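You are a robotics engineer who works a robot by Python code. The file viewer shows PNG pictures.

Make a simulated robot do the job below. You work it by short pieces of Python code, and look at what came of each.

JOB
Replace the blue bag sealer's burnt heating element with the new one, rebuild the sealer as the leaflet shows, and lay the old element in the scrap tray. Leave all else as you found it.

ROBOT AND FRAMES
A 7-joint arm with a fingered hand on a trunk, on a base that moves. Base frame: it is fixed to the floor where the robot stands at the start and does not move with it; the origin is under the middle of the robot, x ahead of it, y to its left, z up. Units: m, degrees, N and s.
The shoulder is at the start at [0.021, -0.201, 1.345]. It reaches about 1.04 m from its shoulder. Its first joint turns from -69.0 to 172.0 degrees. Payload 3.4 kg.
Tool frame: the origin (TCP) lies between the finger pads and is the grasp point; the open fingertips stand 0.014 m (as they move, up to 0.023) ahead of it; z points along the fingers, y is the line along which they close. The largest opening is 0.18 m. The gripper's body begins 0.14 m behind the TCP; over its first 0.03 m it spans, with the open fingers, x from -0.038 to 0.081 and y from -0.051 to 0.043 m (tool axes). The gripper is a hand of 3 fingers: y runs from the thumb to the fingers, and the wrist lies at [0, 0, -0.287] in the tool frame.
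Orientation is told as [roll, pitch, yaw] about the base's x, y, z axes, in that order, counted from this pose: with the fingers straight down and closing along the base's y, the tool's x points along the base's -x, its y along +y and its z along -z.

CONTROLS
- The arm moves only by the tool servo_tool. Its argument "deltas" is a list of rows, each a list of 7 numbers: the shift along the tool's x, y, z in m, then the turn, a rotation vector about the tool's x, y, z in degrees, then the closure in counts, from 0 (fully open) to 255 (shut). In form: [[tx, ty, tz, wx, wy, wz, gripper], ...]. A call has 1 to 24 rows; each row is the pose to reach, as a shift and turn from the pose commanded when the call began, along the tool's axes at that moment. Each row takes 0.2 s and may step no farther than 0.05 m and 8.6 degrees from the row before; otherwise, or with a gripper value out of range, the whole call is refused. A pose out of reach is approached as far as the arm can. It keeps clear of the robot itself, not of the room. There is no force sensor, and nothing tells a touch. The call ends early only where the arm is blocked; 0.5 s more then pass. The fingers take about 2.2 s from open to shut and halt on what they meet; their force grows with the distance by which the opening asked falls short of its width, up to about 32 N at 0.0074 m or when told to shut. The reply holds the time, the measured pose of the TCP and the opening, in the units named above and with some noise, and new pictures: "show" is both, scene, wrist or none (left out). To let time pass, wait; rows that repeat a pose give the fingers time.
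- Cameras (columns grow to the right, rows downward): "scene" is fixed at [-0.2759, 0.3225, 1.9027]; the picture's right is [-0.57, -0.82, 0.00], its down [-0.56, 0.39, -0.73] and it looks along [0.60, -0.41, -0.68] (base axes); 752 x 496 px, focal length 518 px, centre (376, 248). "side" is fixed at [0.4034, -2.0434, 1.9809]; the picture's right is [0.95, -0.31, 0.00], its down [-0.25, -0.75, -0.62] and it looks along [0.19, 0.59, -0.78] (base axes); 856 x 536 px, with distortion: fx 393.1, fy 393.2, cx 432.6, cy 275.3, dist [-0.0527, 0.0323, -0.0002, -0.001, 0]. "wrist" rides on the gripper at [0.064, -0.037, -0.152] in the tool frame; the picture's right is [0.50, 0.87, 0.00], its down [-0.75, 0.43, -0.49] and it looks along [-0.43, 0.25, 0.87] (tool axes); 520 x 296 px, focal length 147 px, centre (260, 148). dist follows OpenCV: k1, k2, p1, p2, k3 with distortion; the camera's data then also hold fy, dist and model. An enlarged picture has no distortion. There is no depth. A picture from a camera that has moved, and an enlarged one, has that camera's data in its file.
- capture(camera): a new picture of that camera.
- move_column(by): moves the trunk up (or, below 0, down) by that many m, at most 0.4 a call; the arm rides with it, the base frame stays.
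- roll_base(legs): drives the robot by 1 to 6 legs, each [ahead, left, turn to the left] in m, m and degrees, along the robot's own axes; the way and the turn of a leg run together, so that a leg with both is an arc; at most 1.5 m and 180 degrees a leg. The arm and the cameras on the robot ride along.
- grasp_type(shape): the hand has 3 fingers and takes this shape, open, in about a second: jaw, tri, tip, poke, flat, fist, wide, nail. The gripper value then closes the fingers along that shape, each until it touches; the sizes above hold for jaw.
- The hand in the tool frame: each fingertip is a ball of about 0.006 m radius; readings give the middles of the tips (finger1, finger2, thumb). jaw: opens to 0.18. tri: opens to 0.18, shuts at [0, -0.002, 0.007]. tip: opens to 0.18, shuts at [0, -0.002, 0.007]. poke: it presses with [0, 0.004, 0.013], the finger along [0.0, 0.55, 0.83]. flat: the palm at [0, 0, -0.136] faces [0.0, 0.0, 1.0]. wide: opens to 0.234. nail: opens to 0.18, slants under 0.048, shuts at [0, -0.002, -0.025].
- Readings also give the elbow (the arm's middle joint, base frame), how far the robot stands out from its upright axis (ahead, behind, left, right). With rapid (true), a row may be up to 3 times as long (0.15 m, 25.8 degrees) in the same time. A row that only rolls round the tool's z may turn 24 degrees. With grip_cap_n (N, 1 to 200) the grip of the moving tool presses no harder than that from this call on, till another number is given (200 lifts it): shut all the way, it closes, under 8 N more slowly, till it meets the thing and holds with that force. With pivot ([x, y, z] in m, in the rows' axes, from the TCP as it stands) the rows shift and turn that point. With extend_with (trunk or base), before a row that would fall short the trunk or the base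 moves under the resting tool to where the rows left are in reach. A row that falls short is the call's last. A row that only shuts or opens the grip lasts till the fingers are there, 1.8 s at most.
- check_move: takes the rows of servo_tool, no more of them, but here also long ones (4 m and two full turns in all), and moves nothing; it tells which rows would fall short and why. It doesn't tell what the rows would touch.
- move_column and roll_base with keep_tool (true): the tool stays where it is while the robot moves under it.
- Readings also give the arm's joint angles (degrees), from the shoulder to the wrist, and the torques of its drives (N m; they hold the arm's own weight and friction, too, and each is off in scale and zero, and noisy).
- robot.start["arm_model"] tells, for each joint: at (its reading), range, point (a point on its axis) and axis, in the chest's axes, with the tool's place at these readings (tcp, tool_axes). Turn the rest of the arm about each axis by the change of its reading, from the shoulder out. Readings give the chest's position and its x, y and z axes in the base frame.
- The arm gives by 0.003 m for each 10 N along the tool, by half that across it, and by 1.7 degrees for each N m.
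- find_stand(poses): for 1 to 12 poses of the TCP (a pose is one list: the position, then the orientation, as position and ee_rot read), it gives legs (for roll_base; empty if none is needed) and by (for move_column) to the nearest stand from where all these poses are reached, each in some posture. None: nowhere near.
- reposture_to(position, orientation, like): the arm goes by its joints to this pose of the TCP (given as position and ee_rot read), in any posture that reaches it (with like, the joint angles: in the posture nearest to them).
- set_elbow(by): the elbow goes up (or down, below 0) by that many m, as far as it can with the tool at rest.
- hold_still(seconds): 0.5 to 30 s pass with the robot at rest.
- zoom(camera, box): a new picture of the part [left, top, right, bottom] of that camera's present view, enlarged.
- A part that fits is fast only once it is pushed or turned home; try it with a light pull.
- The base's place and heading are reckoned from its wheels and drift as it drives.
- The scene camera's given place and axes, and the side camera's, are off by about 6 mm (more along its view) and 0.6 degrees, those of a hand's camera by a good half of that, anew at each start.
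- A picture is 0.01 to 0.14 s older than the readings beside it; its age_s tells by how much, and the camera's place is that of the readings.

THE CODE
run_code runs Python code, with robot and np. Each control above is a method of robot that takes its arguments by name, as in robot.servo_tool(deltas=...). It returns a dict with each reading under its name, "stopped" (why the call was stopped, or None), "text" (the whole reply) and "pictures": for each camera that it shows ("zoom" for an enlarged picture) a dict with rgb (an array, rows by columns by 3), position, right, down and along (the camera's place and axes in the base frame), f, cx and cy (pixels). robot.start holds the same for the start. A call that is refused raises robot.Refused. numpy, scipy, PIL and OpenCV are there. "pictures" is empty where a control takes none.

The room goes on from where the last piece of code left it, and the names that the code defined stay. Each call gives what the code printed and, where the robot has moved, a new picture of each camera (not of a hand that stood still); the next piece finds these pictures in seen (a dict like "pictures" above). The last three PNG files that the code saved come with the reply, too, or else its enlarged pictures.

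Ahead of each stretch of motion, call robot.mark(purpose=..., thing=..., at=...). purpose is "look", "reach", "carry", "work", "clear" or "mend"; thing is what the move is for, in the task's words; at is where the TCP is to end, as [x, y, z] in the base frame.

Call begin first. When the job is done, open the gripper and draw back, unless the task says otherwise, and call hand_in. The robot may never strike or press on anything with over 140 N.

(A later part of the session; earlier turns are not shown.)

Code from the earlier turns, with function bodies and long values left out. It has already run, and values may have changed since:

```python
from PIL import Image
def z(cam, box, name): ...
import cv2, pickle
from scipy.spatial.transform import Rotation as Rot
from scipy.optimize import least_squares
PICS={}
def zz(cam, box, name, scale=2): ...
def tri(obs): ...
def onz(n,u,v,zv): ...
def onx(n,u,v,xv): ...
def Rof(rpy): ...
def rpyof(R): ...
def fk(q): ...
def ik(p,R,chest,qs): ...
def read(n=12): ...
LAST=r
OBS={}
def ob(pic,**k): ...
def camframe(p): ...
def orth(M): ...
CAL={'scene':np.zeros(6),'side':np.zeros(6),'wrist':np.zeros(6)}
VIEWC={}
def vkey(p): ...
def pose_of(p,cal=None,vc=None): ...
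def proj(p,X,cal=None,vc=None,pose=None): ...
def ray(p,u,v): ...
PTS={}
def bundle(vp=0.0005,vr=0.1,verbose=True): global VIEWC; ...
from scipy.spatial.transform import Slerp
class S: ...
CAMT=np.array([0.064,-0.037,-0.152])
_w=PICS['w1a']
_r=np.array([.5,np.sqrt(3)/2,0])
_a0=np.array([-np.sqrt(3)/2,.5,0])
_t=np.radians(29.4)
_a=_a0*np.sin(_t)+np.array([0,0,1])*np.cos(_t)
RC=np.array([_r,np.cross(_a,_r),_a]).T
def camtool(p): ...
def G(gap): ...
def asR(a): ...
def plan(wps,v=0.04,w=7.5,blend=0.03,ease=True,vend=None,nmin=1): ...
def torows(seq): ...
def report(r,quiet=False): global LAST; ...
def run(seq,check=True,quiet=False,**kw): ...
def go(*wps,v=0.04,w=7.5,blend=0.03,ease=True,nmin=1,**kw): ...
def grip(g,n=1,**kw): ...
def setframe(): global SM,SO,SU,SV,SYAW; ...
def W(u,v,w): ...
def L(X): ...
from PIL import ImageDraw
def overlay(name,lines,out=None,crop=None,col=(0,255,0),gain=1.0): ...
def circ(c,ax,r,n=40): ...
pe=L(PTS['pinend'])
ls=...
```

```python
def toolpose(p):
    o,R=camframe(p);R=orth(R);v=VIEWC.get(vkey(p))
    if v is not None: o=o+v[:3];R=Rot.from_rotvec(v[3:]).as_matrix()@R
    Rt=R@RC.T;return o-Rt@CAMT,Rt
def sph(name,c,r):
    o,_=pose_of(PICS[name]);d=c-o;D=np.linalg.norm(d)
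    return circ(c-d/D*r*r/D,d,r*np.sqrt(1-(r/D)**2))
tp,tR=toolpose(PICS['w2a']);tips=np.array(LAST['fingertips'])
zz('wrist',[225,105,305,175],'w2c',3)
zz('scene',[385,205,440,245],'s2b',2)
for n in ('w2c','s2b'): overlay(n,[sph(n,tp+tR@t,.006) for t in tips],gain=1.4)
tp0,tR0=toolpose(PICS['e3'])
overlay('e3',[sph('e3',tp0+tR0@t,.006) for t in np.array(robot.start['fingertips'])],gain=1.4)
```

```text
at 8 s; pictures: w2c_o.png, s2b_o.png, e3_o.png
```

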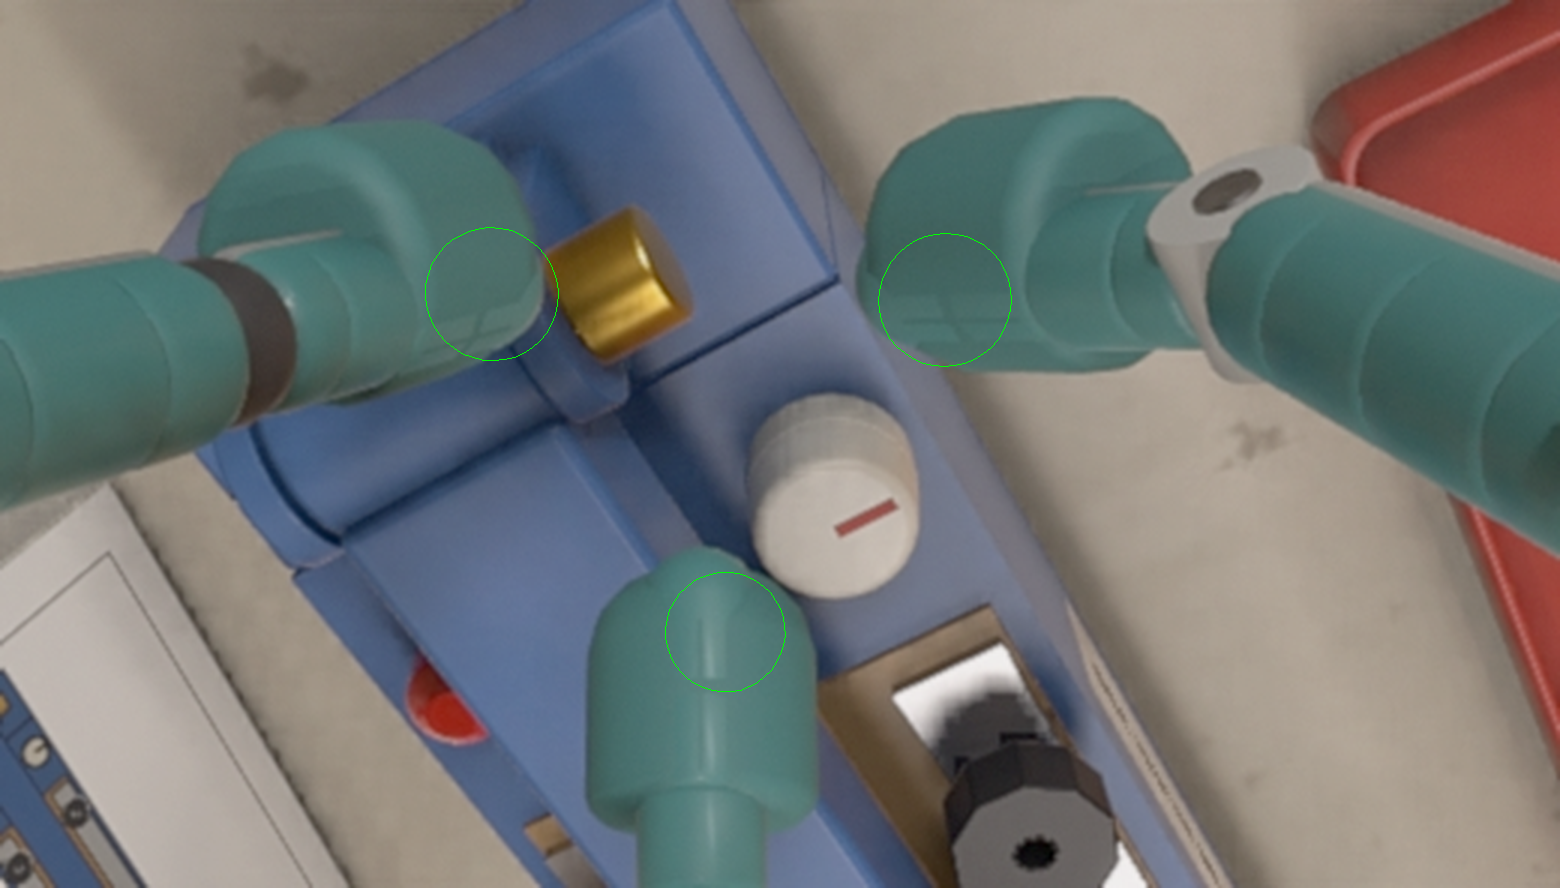

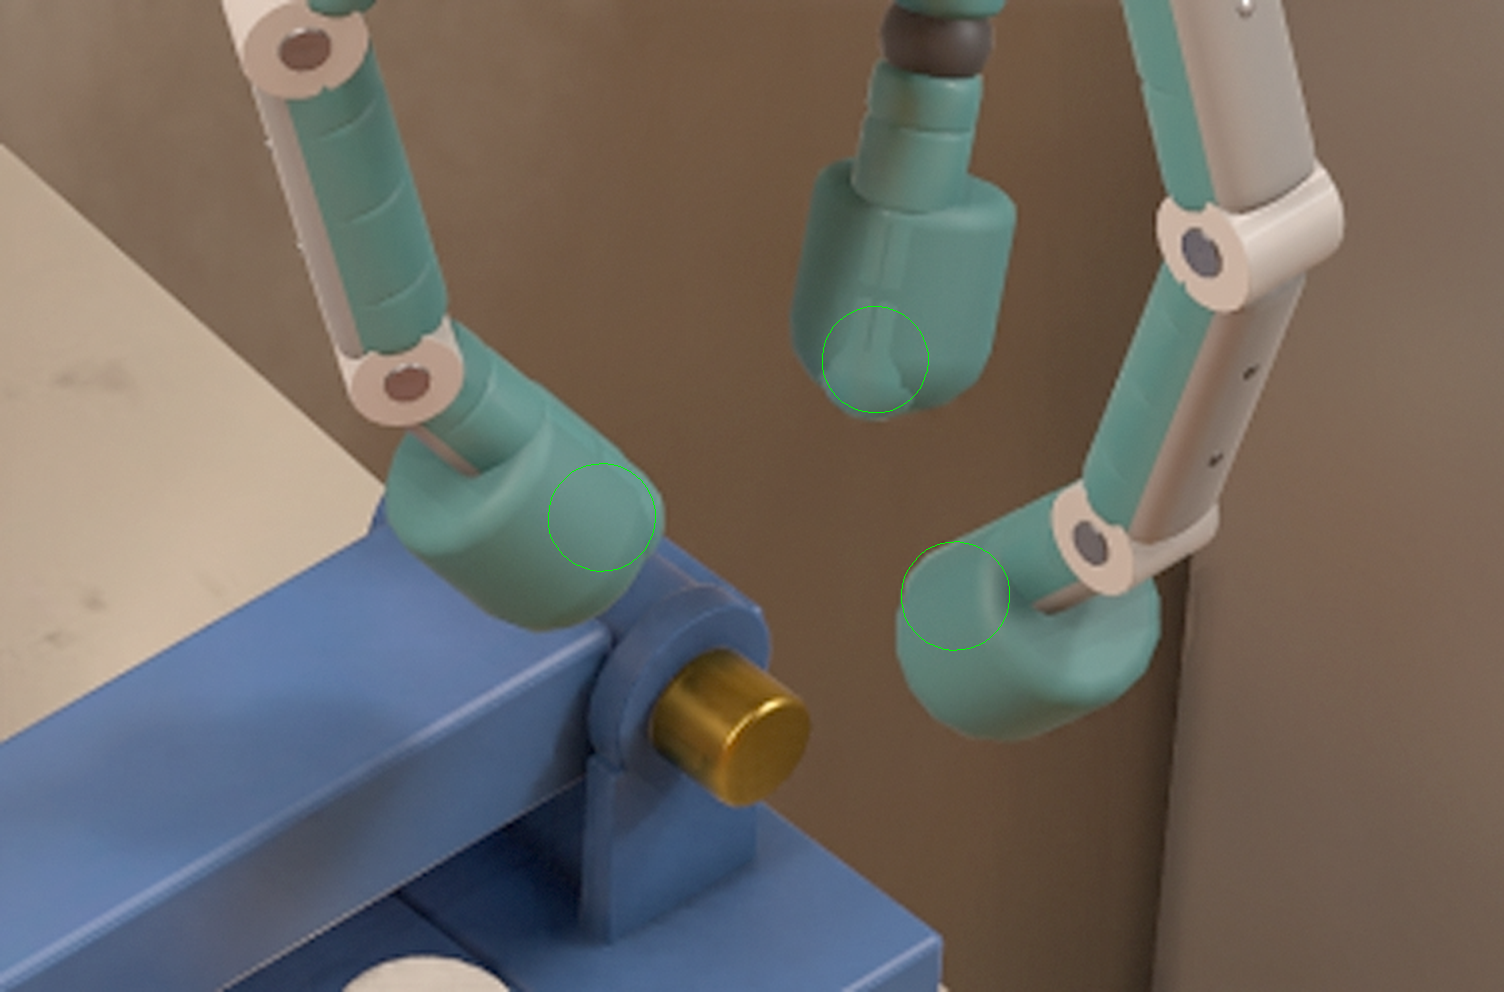

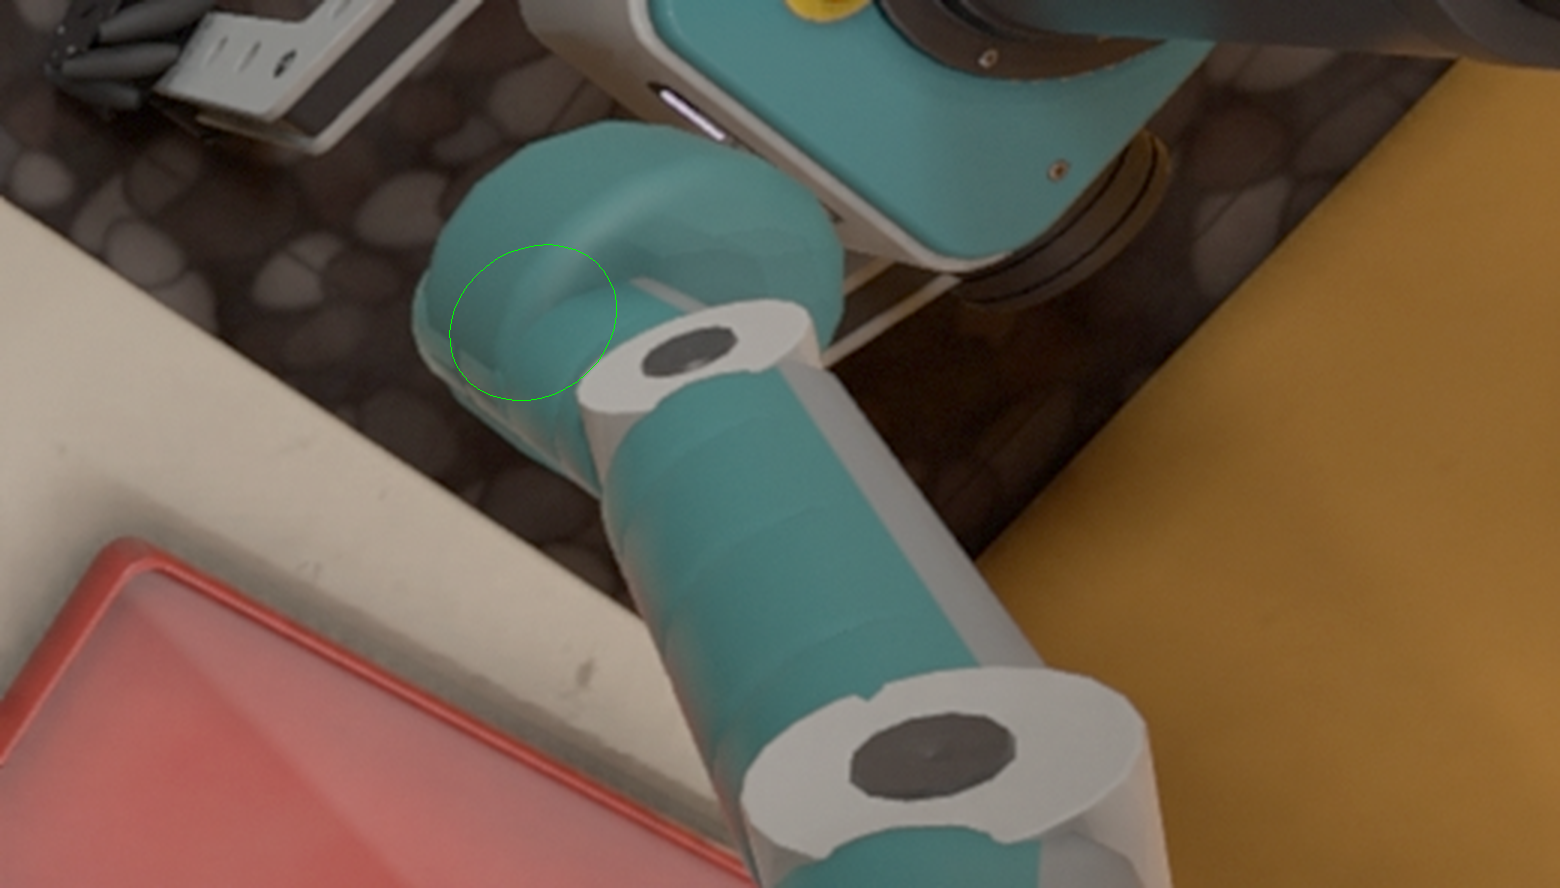

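```python
TOB=[]  # (pic, toolviewpic, tip in tool, u, v)
def tob(pic,view,tip,*uvs):
    for uv in uvs: TOB.append((pic,view,np.array(tip),uv))
tob('w2c','w2c',tips[2],(545,285),(535,318),(515,340))
tob('w2c','w2c',tips[0],(857,285),(866,318))
tob('w2c','w2c',tips[1],(701,546),(662,561),(742,561))
tob('e3','e3',robot.start['fingertips'][0],(413,315),(420,345))
tob('s2b','w2c',tips[1],(664,512),(655,482))
tob('s2b','w2c',tips[2],(875,420),(835,402))
tob('s2b','w2c',tips[0],(905,580),(935,551))
def bundle(vp=0.0004,vr=0.08,verbose=True):
    global VIEWC
    names={}
    for (pic,n) in OBS: names.setdefault(n,set()).add(vkey(PICS[pic]))
    names=[n for n,s in names.items() if len(s)>1]
    ob_=[(pic,n,np.array(uv,float)) for (pic,n),uv in OBS.items() if n in names]
    views=sorted({vkey(PICS[pic]) for pic,n,uv in ob_ if PICS[pic]['cam']=='wrist'})
    X0=np.array([PTS[n] if n in PTS else tri([(pic,*uv) for pic,m,uv in ob_ if m==n])[0] for n in names])
    x0=np.r_[CAL['scene'],CAL['side'],CAL['wrist'],np.concatenate([VIEWC.get(v,np.zeros(6)) for v in views]),X0.ravel()]
    pics=sorted({o[0] for o in ob_}); idx={pic:[i for i,o in enumerate(ob_) if o[0]==pic] for pic in pics}
    ni=np.array([names.index(o[1]) for o in ob_]);UV=np.array([o[2] for o in ob_])
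    def un(x):
        cal={'scene':x[:6],'side':x[6:12],'wrist':x[12:18]}
        vc={v:x[18+6*i:24+6*i] for i,v in enumerate(views)}
        return cal,vc,x[18+6*len(views):].reshape(-1,3)
    sf=np.r_[[.008]*3,[np.radians(.6)]*3];sw=np.r_[[.003]*3,[np.radians(.35)]*3];sv=np.r_[[vp]*3,[np.radians(vr)]*3]
    def f(x):
        cal,vc,X=un(x);r=np.zeros_like(UV);po={}
        def PO(pic):
            k=vkey(PICS[pic])
            if k not in po: po[k]=pose_of(PICS[pic],cal,vc)
            return po[k]
        for pic in pics:
            i=idx[pic]; r[i]=(proj(pic,X[ni[i]],pose=PO(pic))-UV[i])/2.0
        rt=[];tpz={}
        for pic,view,tip,(u,v) in TOB:
            if view not in tpz:
                o,R=pose_of(PICS[view],{'wrist':np.zeros(6)},vc);Rt=R@RC.T;tpz[view]=(o-Rt@CAMT,Rt)
            c=tpz[view][0]+tpz[view][1]@tip;p=PICS[pic];o,R=PO(pic);s=p['scale']
            d=R@np.array([(u/s-p['cx'])/p['f'],(v/s-p['cy'])/p['f'],1]);d/=np.linalg.norm(d)
            rt.append((np.linalg.norm(np.cross(c-o,d))-.006)/.0004)
        return np.r_[r.ravel(),rt,cal['scene']/sf,cal['side']/sf,cal['wrist']/sw,np.concatenate([vc[v]/sv for v in views])]
    s=least_squares(f,x0,loss='soft_l1',f_scale=2,x_scale=1e-3,max_nfev=25)
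    cal,vc,X=un(s.x);CAL.update(cal);VIEWC=vc
    for n,x in zip(names,X): PTS[n]=x
    r=s.fun[:UV.size].reshape(-1,2)*2.0
    C=np.linalg.inv(s.jac.T@s.jac);sd=np.sqrt(np.diag(C))
    if verbose:
        print('rms px',np.sqrt((r**2).mean()).round(2),'outl',[(o[0],o[1],e.round(0)) for o,e in zip(ob_,r) if np.linalg.norm(e)>6])
        print('tips mm',(s.fun[UV.size:UV.size+len(TOB)]*.4).round(1))
        for i,k in enumerate(cal): print(k,(cal[k][:3]*1000).round(1),np.degrees(cal[k][3:]).round(2),'sd',(sd[6*i:6*i+3]*1000).round(1))
        print('views',[(vc[v][:3]*1000).round(1).tolist()+np.degrees(vc[v][3:]).round(2).tolist() for v in views])
        print('pt sd',(sd[18+6*len(views):][:3]*1000).round(2))
del OBS[('b2','cFLt')]
bundle();setframe();print(SO,SYAW)
for n in PTS:
    if PTS[n][1]<0: print(n,PTS[n],L(PTS[n]).round(1))
tp,tR=toolpose(PICS['w2a']);print(tp,L(tp))
for n in ('w2c',): overlay(n,[sph(n,tp+tR@t,.006) for t in tips],gain=1.4)
```

```text
rms px 0.83 outl []
tips mm [ 0.2  0.5  0.7  0.2  0.3  0.6  1.  -0.   0.  -0.1  0.5  1.   0.3  0.5  0.5  0.1]
scene [-5.4  5.8 -0.1] [-0.02  0.34  0.19] sd [5.  5.8 4.4]
side [ 1.1 -1.9 -0.9] [-0.12 -0.02 -0.04] sd [5.7 5.2 6.9]
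wrist [ 0.6  0.7 -4.1] [-0.05  0.17  0.42] sd [0.6 0.6 0.6]
views [[-0.3, 0.1, -0.0, 0.03, 0.06, -0.03], [0.3, -0.1, 0.0, -0.0, -0.05, 0.0]]
pt sd [0.76 0.68 0.98]
[ 0.5799 -0.2095  0.8861] 5.430684712459948
nFL [ 0.5434 -0.1477  0.9072] [-65.  -30.5  21. ]
nFR [ 0.5556 -0.277   0.907 ] [ 65.  -30.5  20.9]
cFLt [ 0.5226 -0.0845  0.8863] [-129.8  -45.2    0.2]
cBLt [ 0.6134 -0.0765  0.8862] [-129.2   46.     0.1]
cFLb [ 0.5225 -0.0853  0.8372] [-129.   -45.4  -48.9]
labLt [ 0.5299 -0.1688  0.8753] [-45.2 -45.9 -10.8]
labLb [ 0.5297 -0.169   0.8473] [-45.  -46.1 -38.8]
labRt [ 0.5404 -0.2785  0.8749] [ 65.  -45.9 -11.2]
labRb [ 0.5399 -0.2783  0.8472] [ 64.8 -46.3 -38.9]
covFL [ 0.5305 -0.1188  0.8878] [-94.9 -40.5   1.7]
covFR [ 0.5484 -0.3076  0.8876] [ 94.7 -40.6   1.5]
cFRt [ 0.5534 -0.4072  0.8859] [194.3 -45.   -0.2]
cFRb [ 0.5532 -0.4075  0.8361] [194.6 -45.2 -50.1]
seamt [ 0.5487 -0.3636  0.8868] [150.5 -45.7   0.7]
dialm [ 0.5569 -0.3381  0.9049] [125.8 -35.   18.8]
pinend [ 0.5631 -0.3867  0.9185] [174.8 -33.4  32.4]
nBL [ 0.6042 -0.1457  0.9098] [-61.2  30.2  23.7]
[ 0.5576 -0.387   0.9678] [174.6388 -38.9924  81.7303]
at 8 s; pictures: w2c_o.png
```

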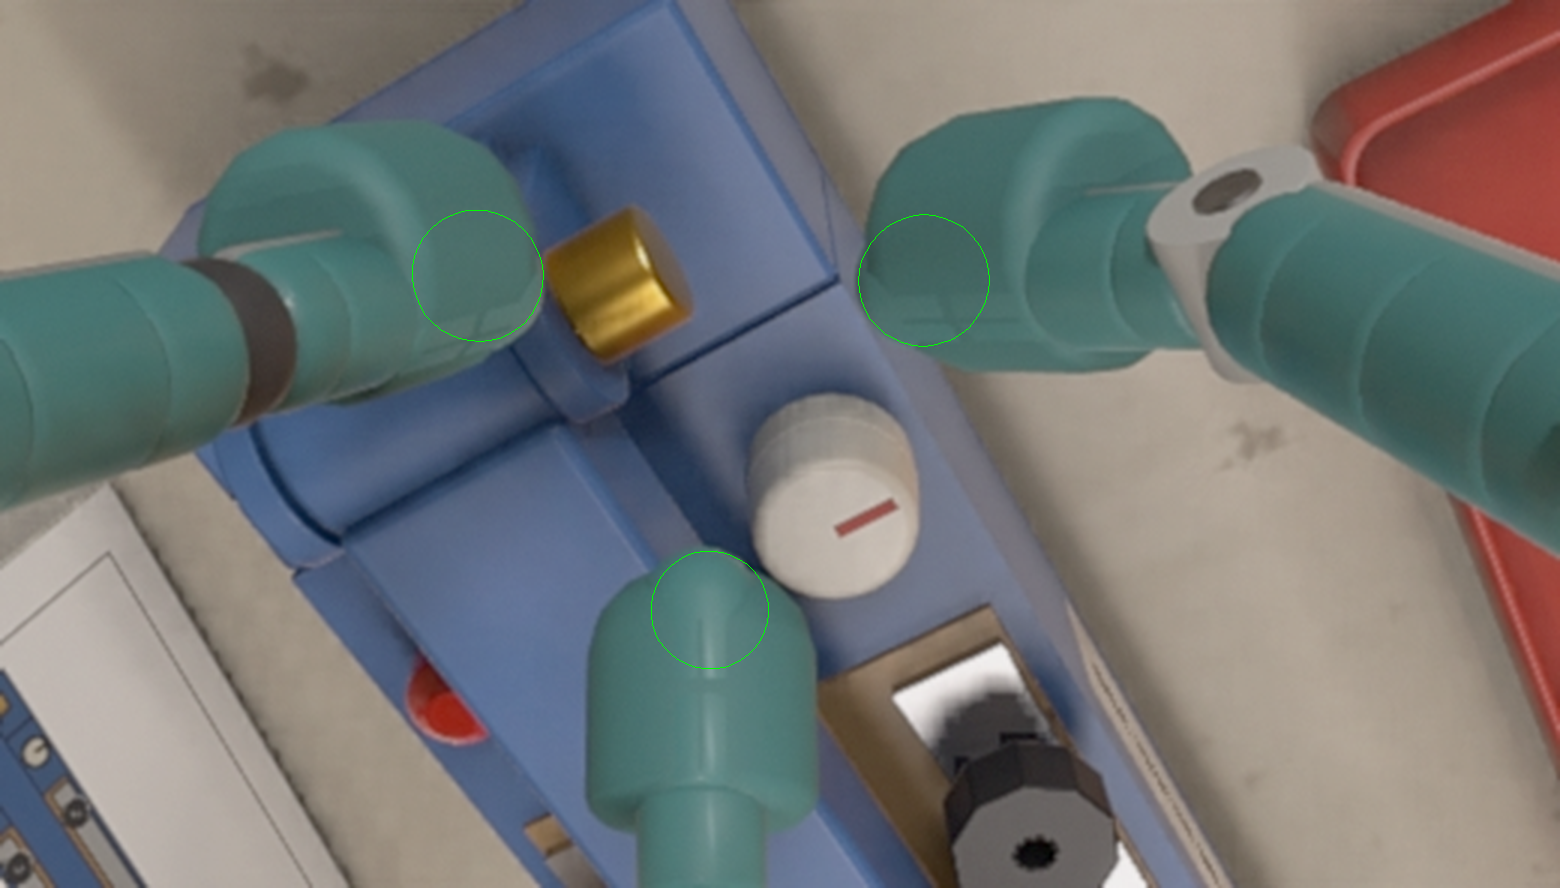

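```python
def sync(pos=True,rot=True):
    if pos: S.p=S.pc.copy()
    if rot: S.R=S.Rc.copy()
def wz(name,X,half=0.04,scale=3):
    w=dict(robot.capture(camera='wrist')['pictures']['wrist']);w['cam']='wrist'
    uv=proj(w,X);dist=(X-pose_of(w)[0])@pose_of(w)[1][:,2];h=max(half/dist*147,20)
    hw=h;hh=h*296/520
    l=np.clip(uv[0]-hw,0,520-2*hw);t=np.clip(uv[1]-hh,0,296-2*hh)
    return zz('wrist',[int(l),int(t),int(l+2*hw),int(t+2*hh)],name,scale)
SCN=dict(robot.start['pictures']['scene']);SCN['cam']='scene'
SID=dict(robot.start['pictures']['side']);SID['cam']='side'
def sz(name,X,half=0.07,scale=2):
    uv=proj(SCN,X);dist=(X-SCN['position'])@SCN['along'];hw=half/dist*518;hh=hw*496/752
    l=np.clip(uv[0]-hw,0,752-2*hw);t=np.clip(uv[1]-hh,0,496-2*hh)
    return zz('scene',[int(l),int(t),int(l+2*hw),int(t+2*hh)],name,scale)
def dz(name,X,half=0.1,scale=2):
    o,R=pose_of(SID);Y=(X-o)@R
    uv=cv2.projectPoints(Y[None],np.zeros(3),np.zeros(3),np.array([[SID['f'],0,SID['cx']],[0,SID['fy'],SID['cy']],[0,0,1]]),np.array(SID['dist']))[0].ravel()
    hw=half/Y[2]*393;hh=hw*536/856
    return zz('side',[int(uv[0]-hw),int(uv[1]-hh),int(uv[0]+hw),int(uv[1]+hh)],name,scale)
sync()
PINU,PINW=174.8,32.5
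tgt=W(PINU,-35.6,PINW+6.8)
robot.mark(purpose='reach',thing='hinge pin',at=tgt.tolist())
go((tgt+[0,0,0.022],SYAW+30,G(0.026)),(tgt,),v=[0.015,0.008])
print(L(S.pc))
wz('w3',W(PINU,-28,PINW),0.045);sz('s3',W(PINU,-28,PINW));dz('d3',W(PINU,-28,PINW))
```

```text
t 9.4 stop None | cmd [ 0.561  -0.3868  0.9254] [ 0.   0.  35.4] | read-cmd [1.3 0.6 0.3] cam-cmd [ 1.5 -1.3  0.7] [ 0.28 -0.14  0.02]
  gap 0.0259 tips [[17.1, 8.7, 6.9], [-16.2, 11.3, 7.1], [-0.3, -18.7, 7.4]] q [49.9, 68.6, -32.1, 59.6, -111.7, 97.9, 36.7] tq [13.81, 14.1, 7.6, 3.64, 0.98, -0.37, -0.07]
[176.1889 -34.2407  40.0071]
at 9 s; pictures: scene, wrist, side, w3.png, s3.png, d3.png
```

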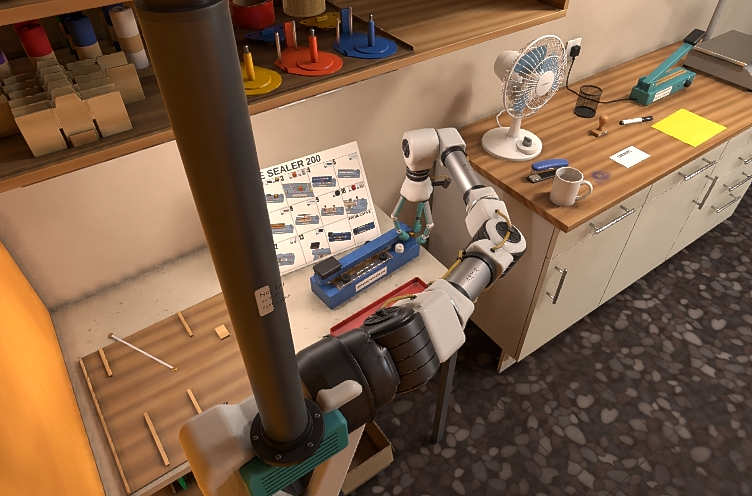

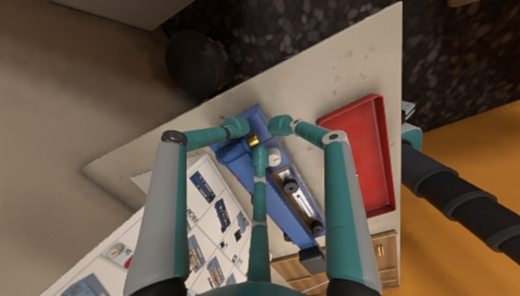

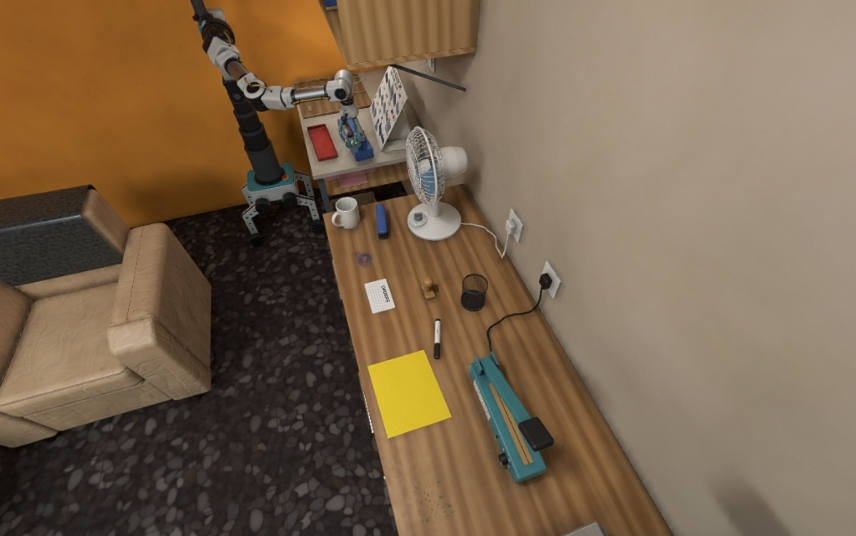

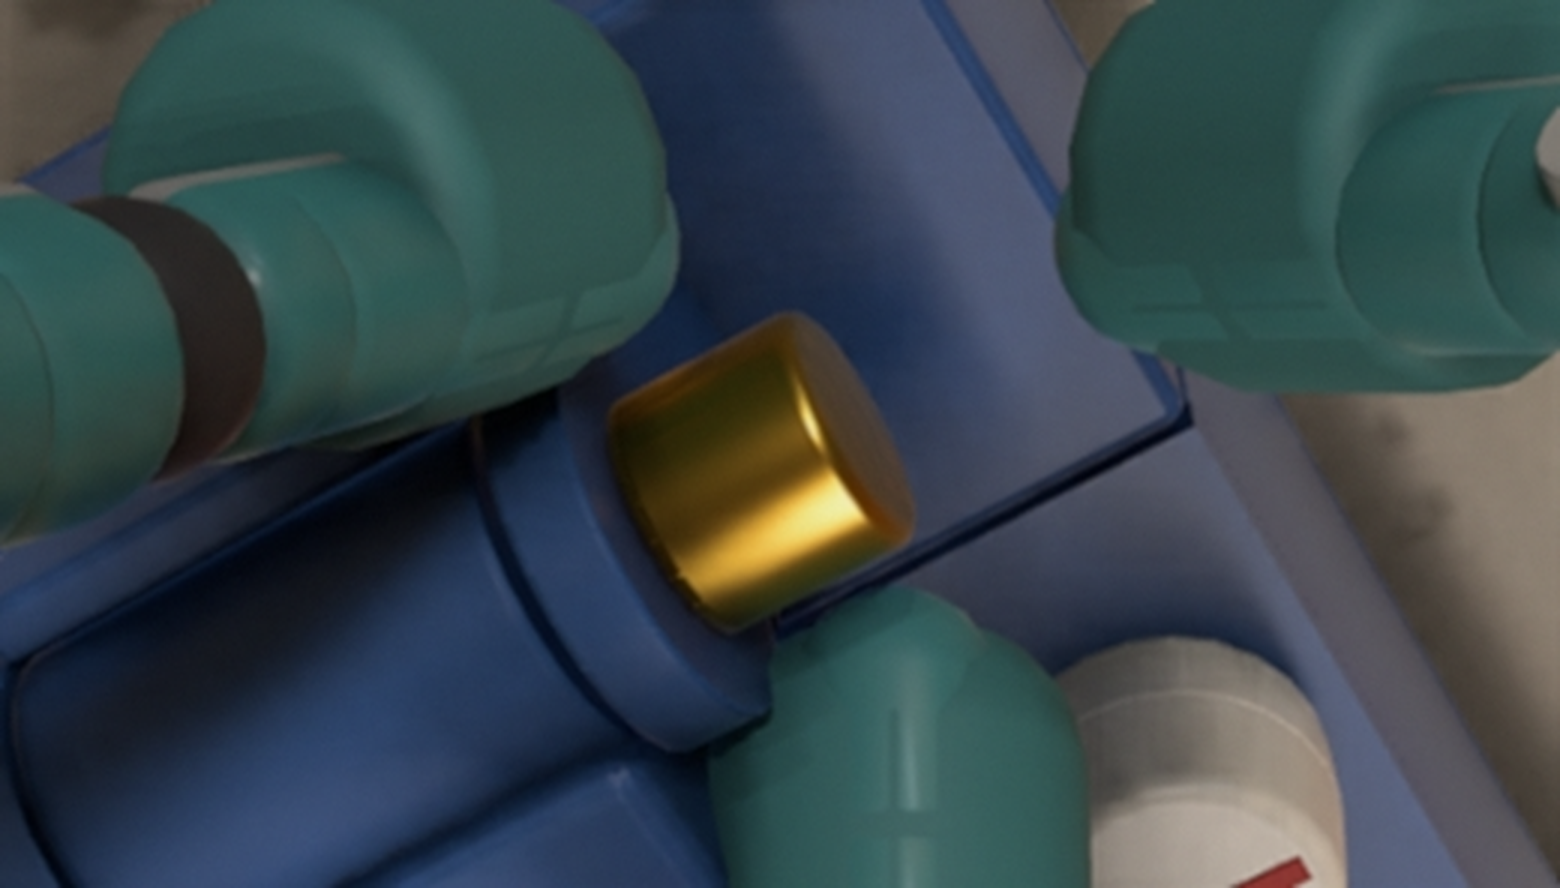

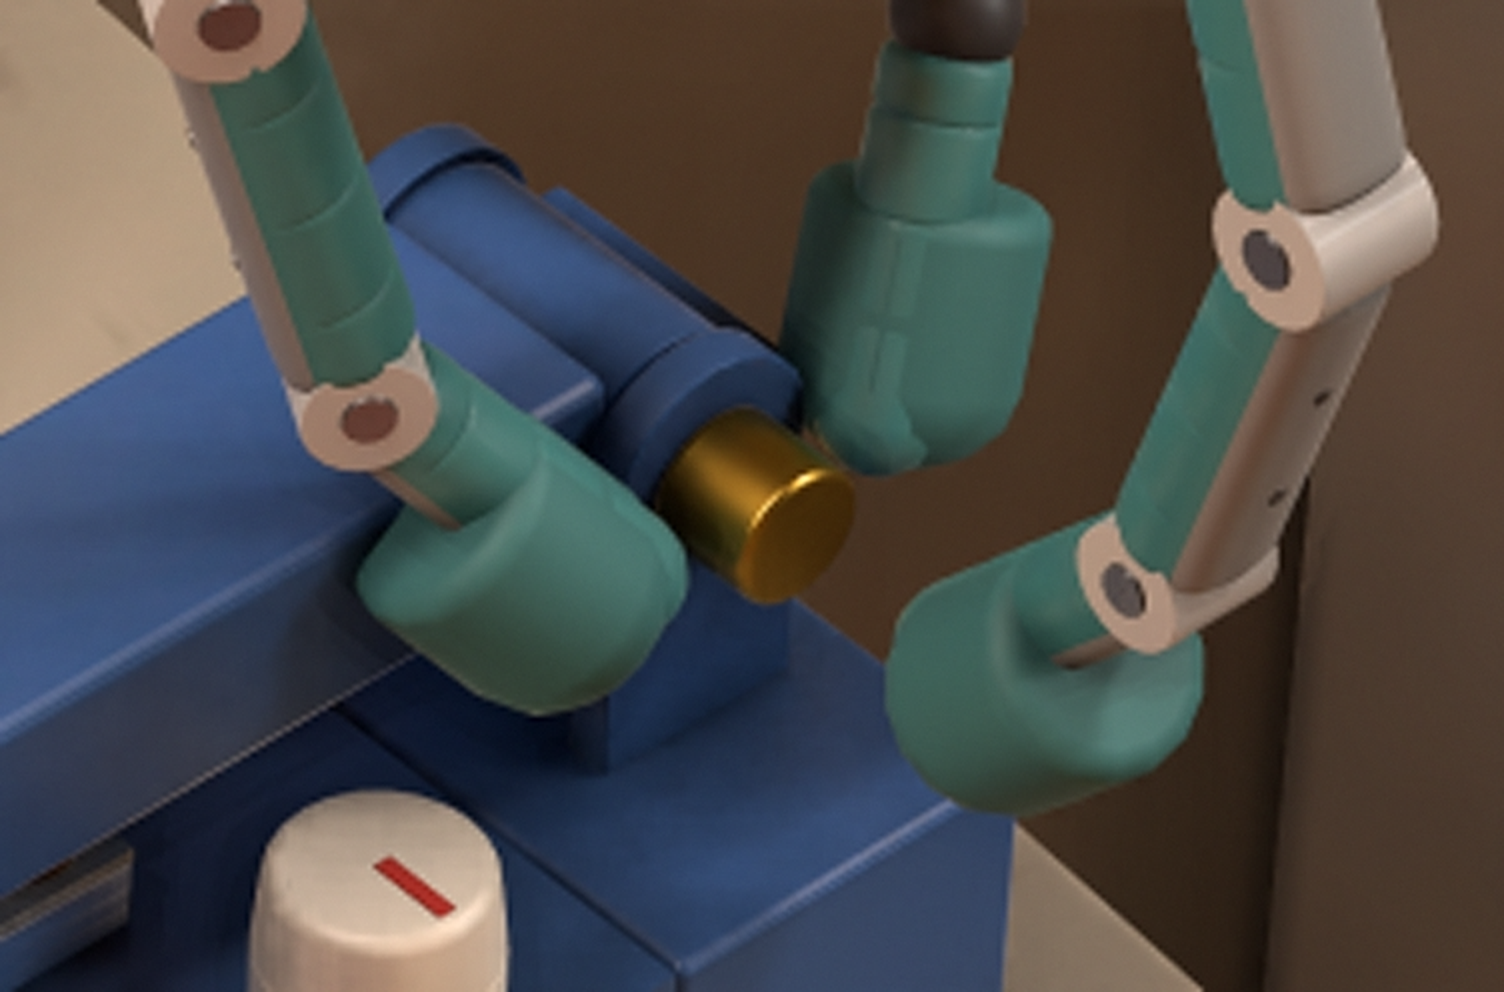

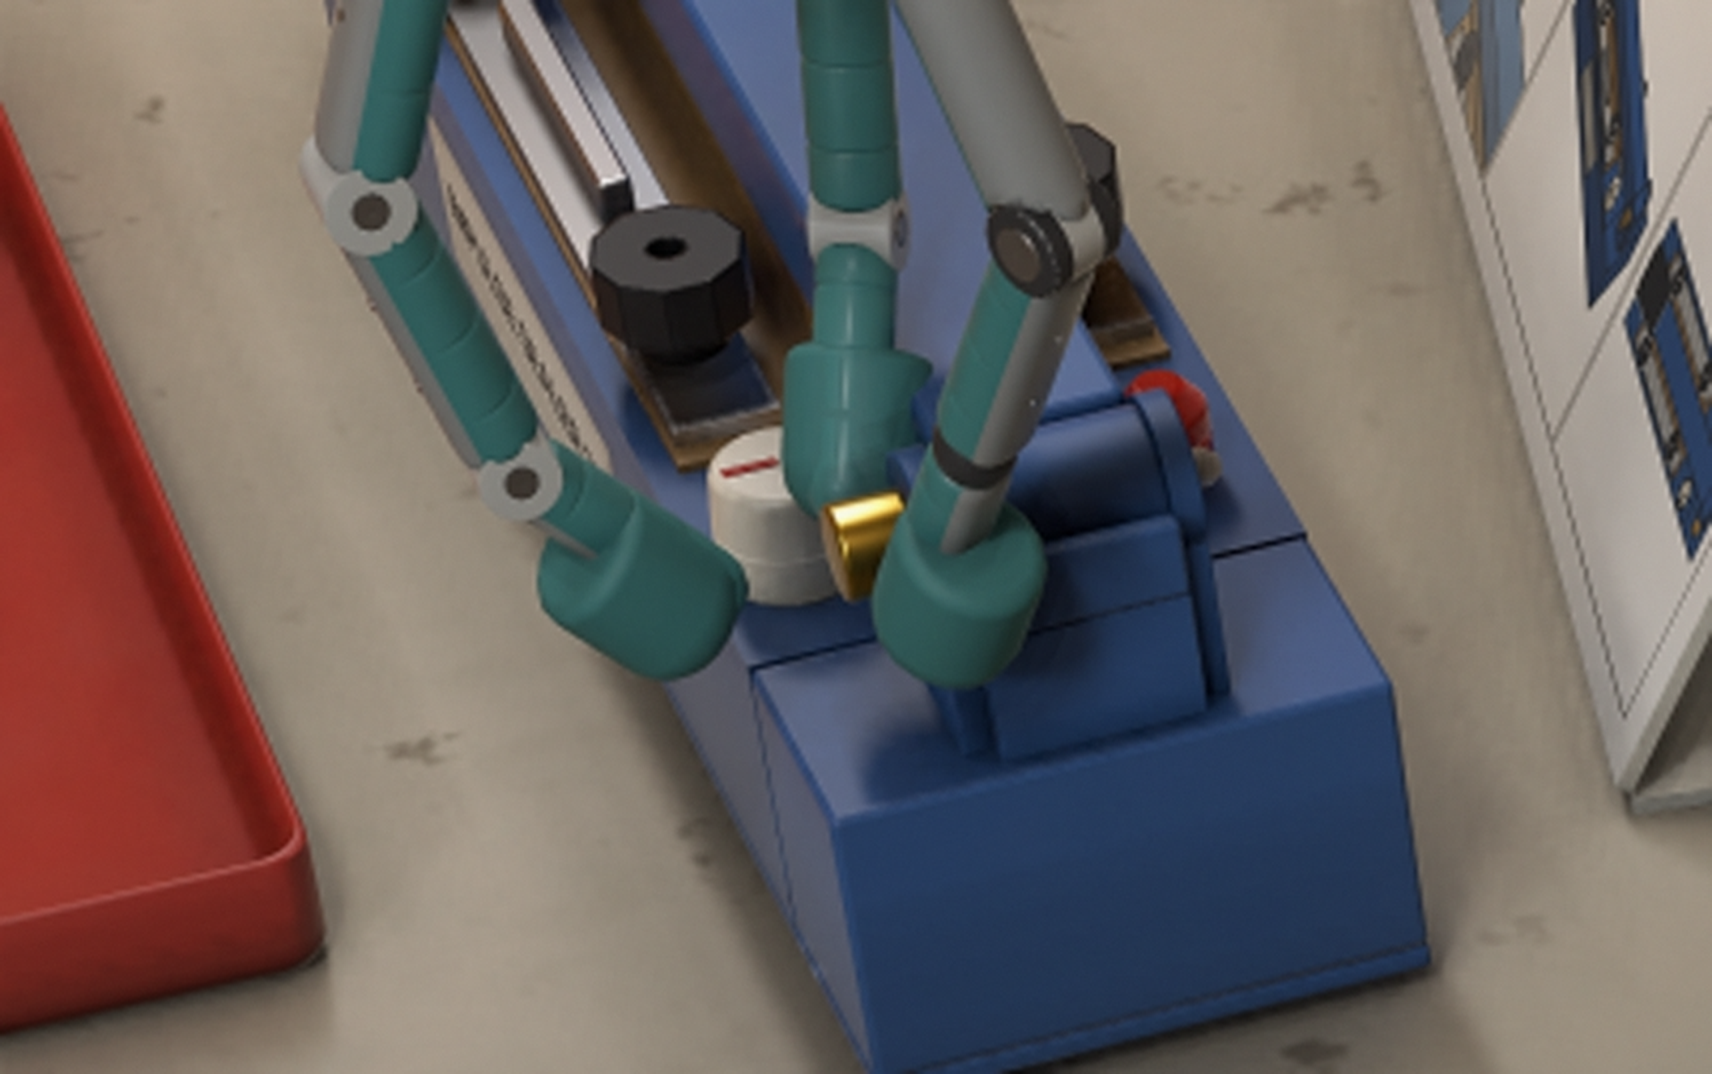

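```python
zz('wrist',[215,95,335,235],'w3b',3)
tp,tR=toolpose(PICS['w3']);tips=np.array(LAST['fingertips'])
print([L(tp+tR@t).round(1) for t in tips])
ls=[circ(W(PINU,-33.4,PINW),SV,.007),circ(W(PINU,-21.4,PINW),SV,.007),circ(W(PINU,-20.5,PINW),SV,.0125),circ(W(PINU,-15.5,PINW),SV,.0125),PTS['seamt']]
overlay('w3',ls+[sph('w3',tp+tR@t,.0064) for t in tips],gain=1.3)
overlay('s3',ls+[sph('s3',tp+tR@t,.0064) for t in tips],gain=1.3)
```

```text
[array([177.2, -53.4,  33. ]), array([158.3, -25.8,  33. ]), array([192.2, -24.6,  32.6])]
at 9 s; pictures: w3b.png, w3_o.png, s3_o.png
```

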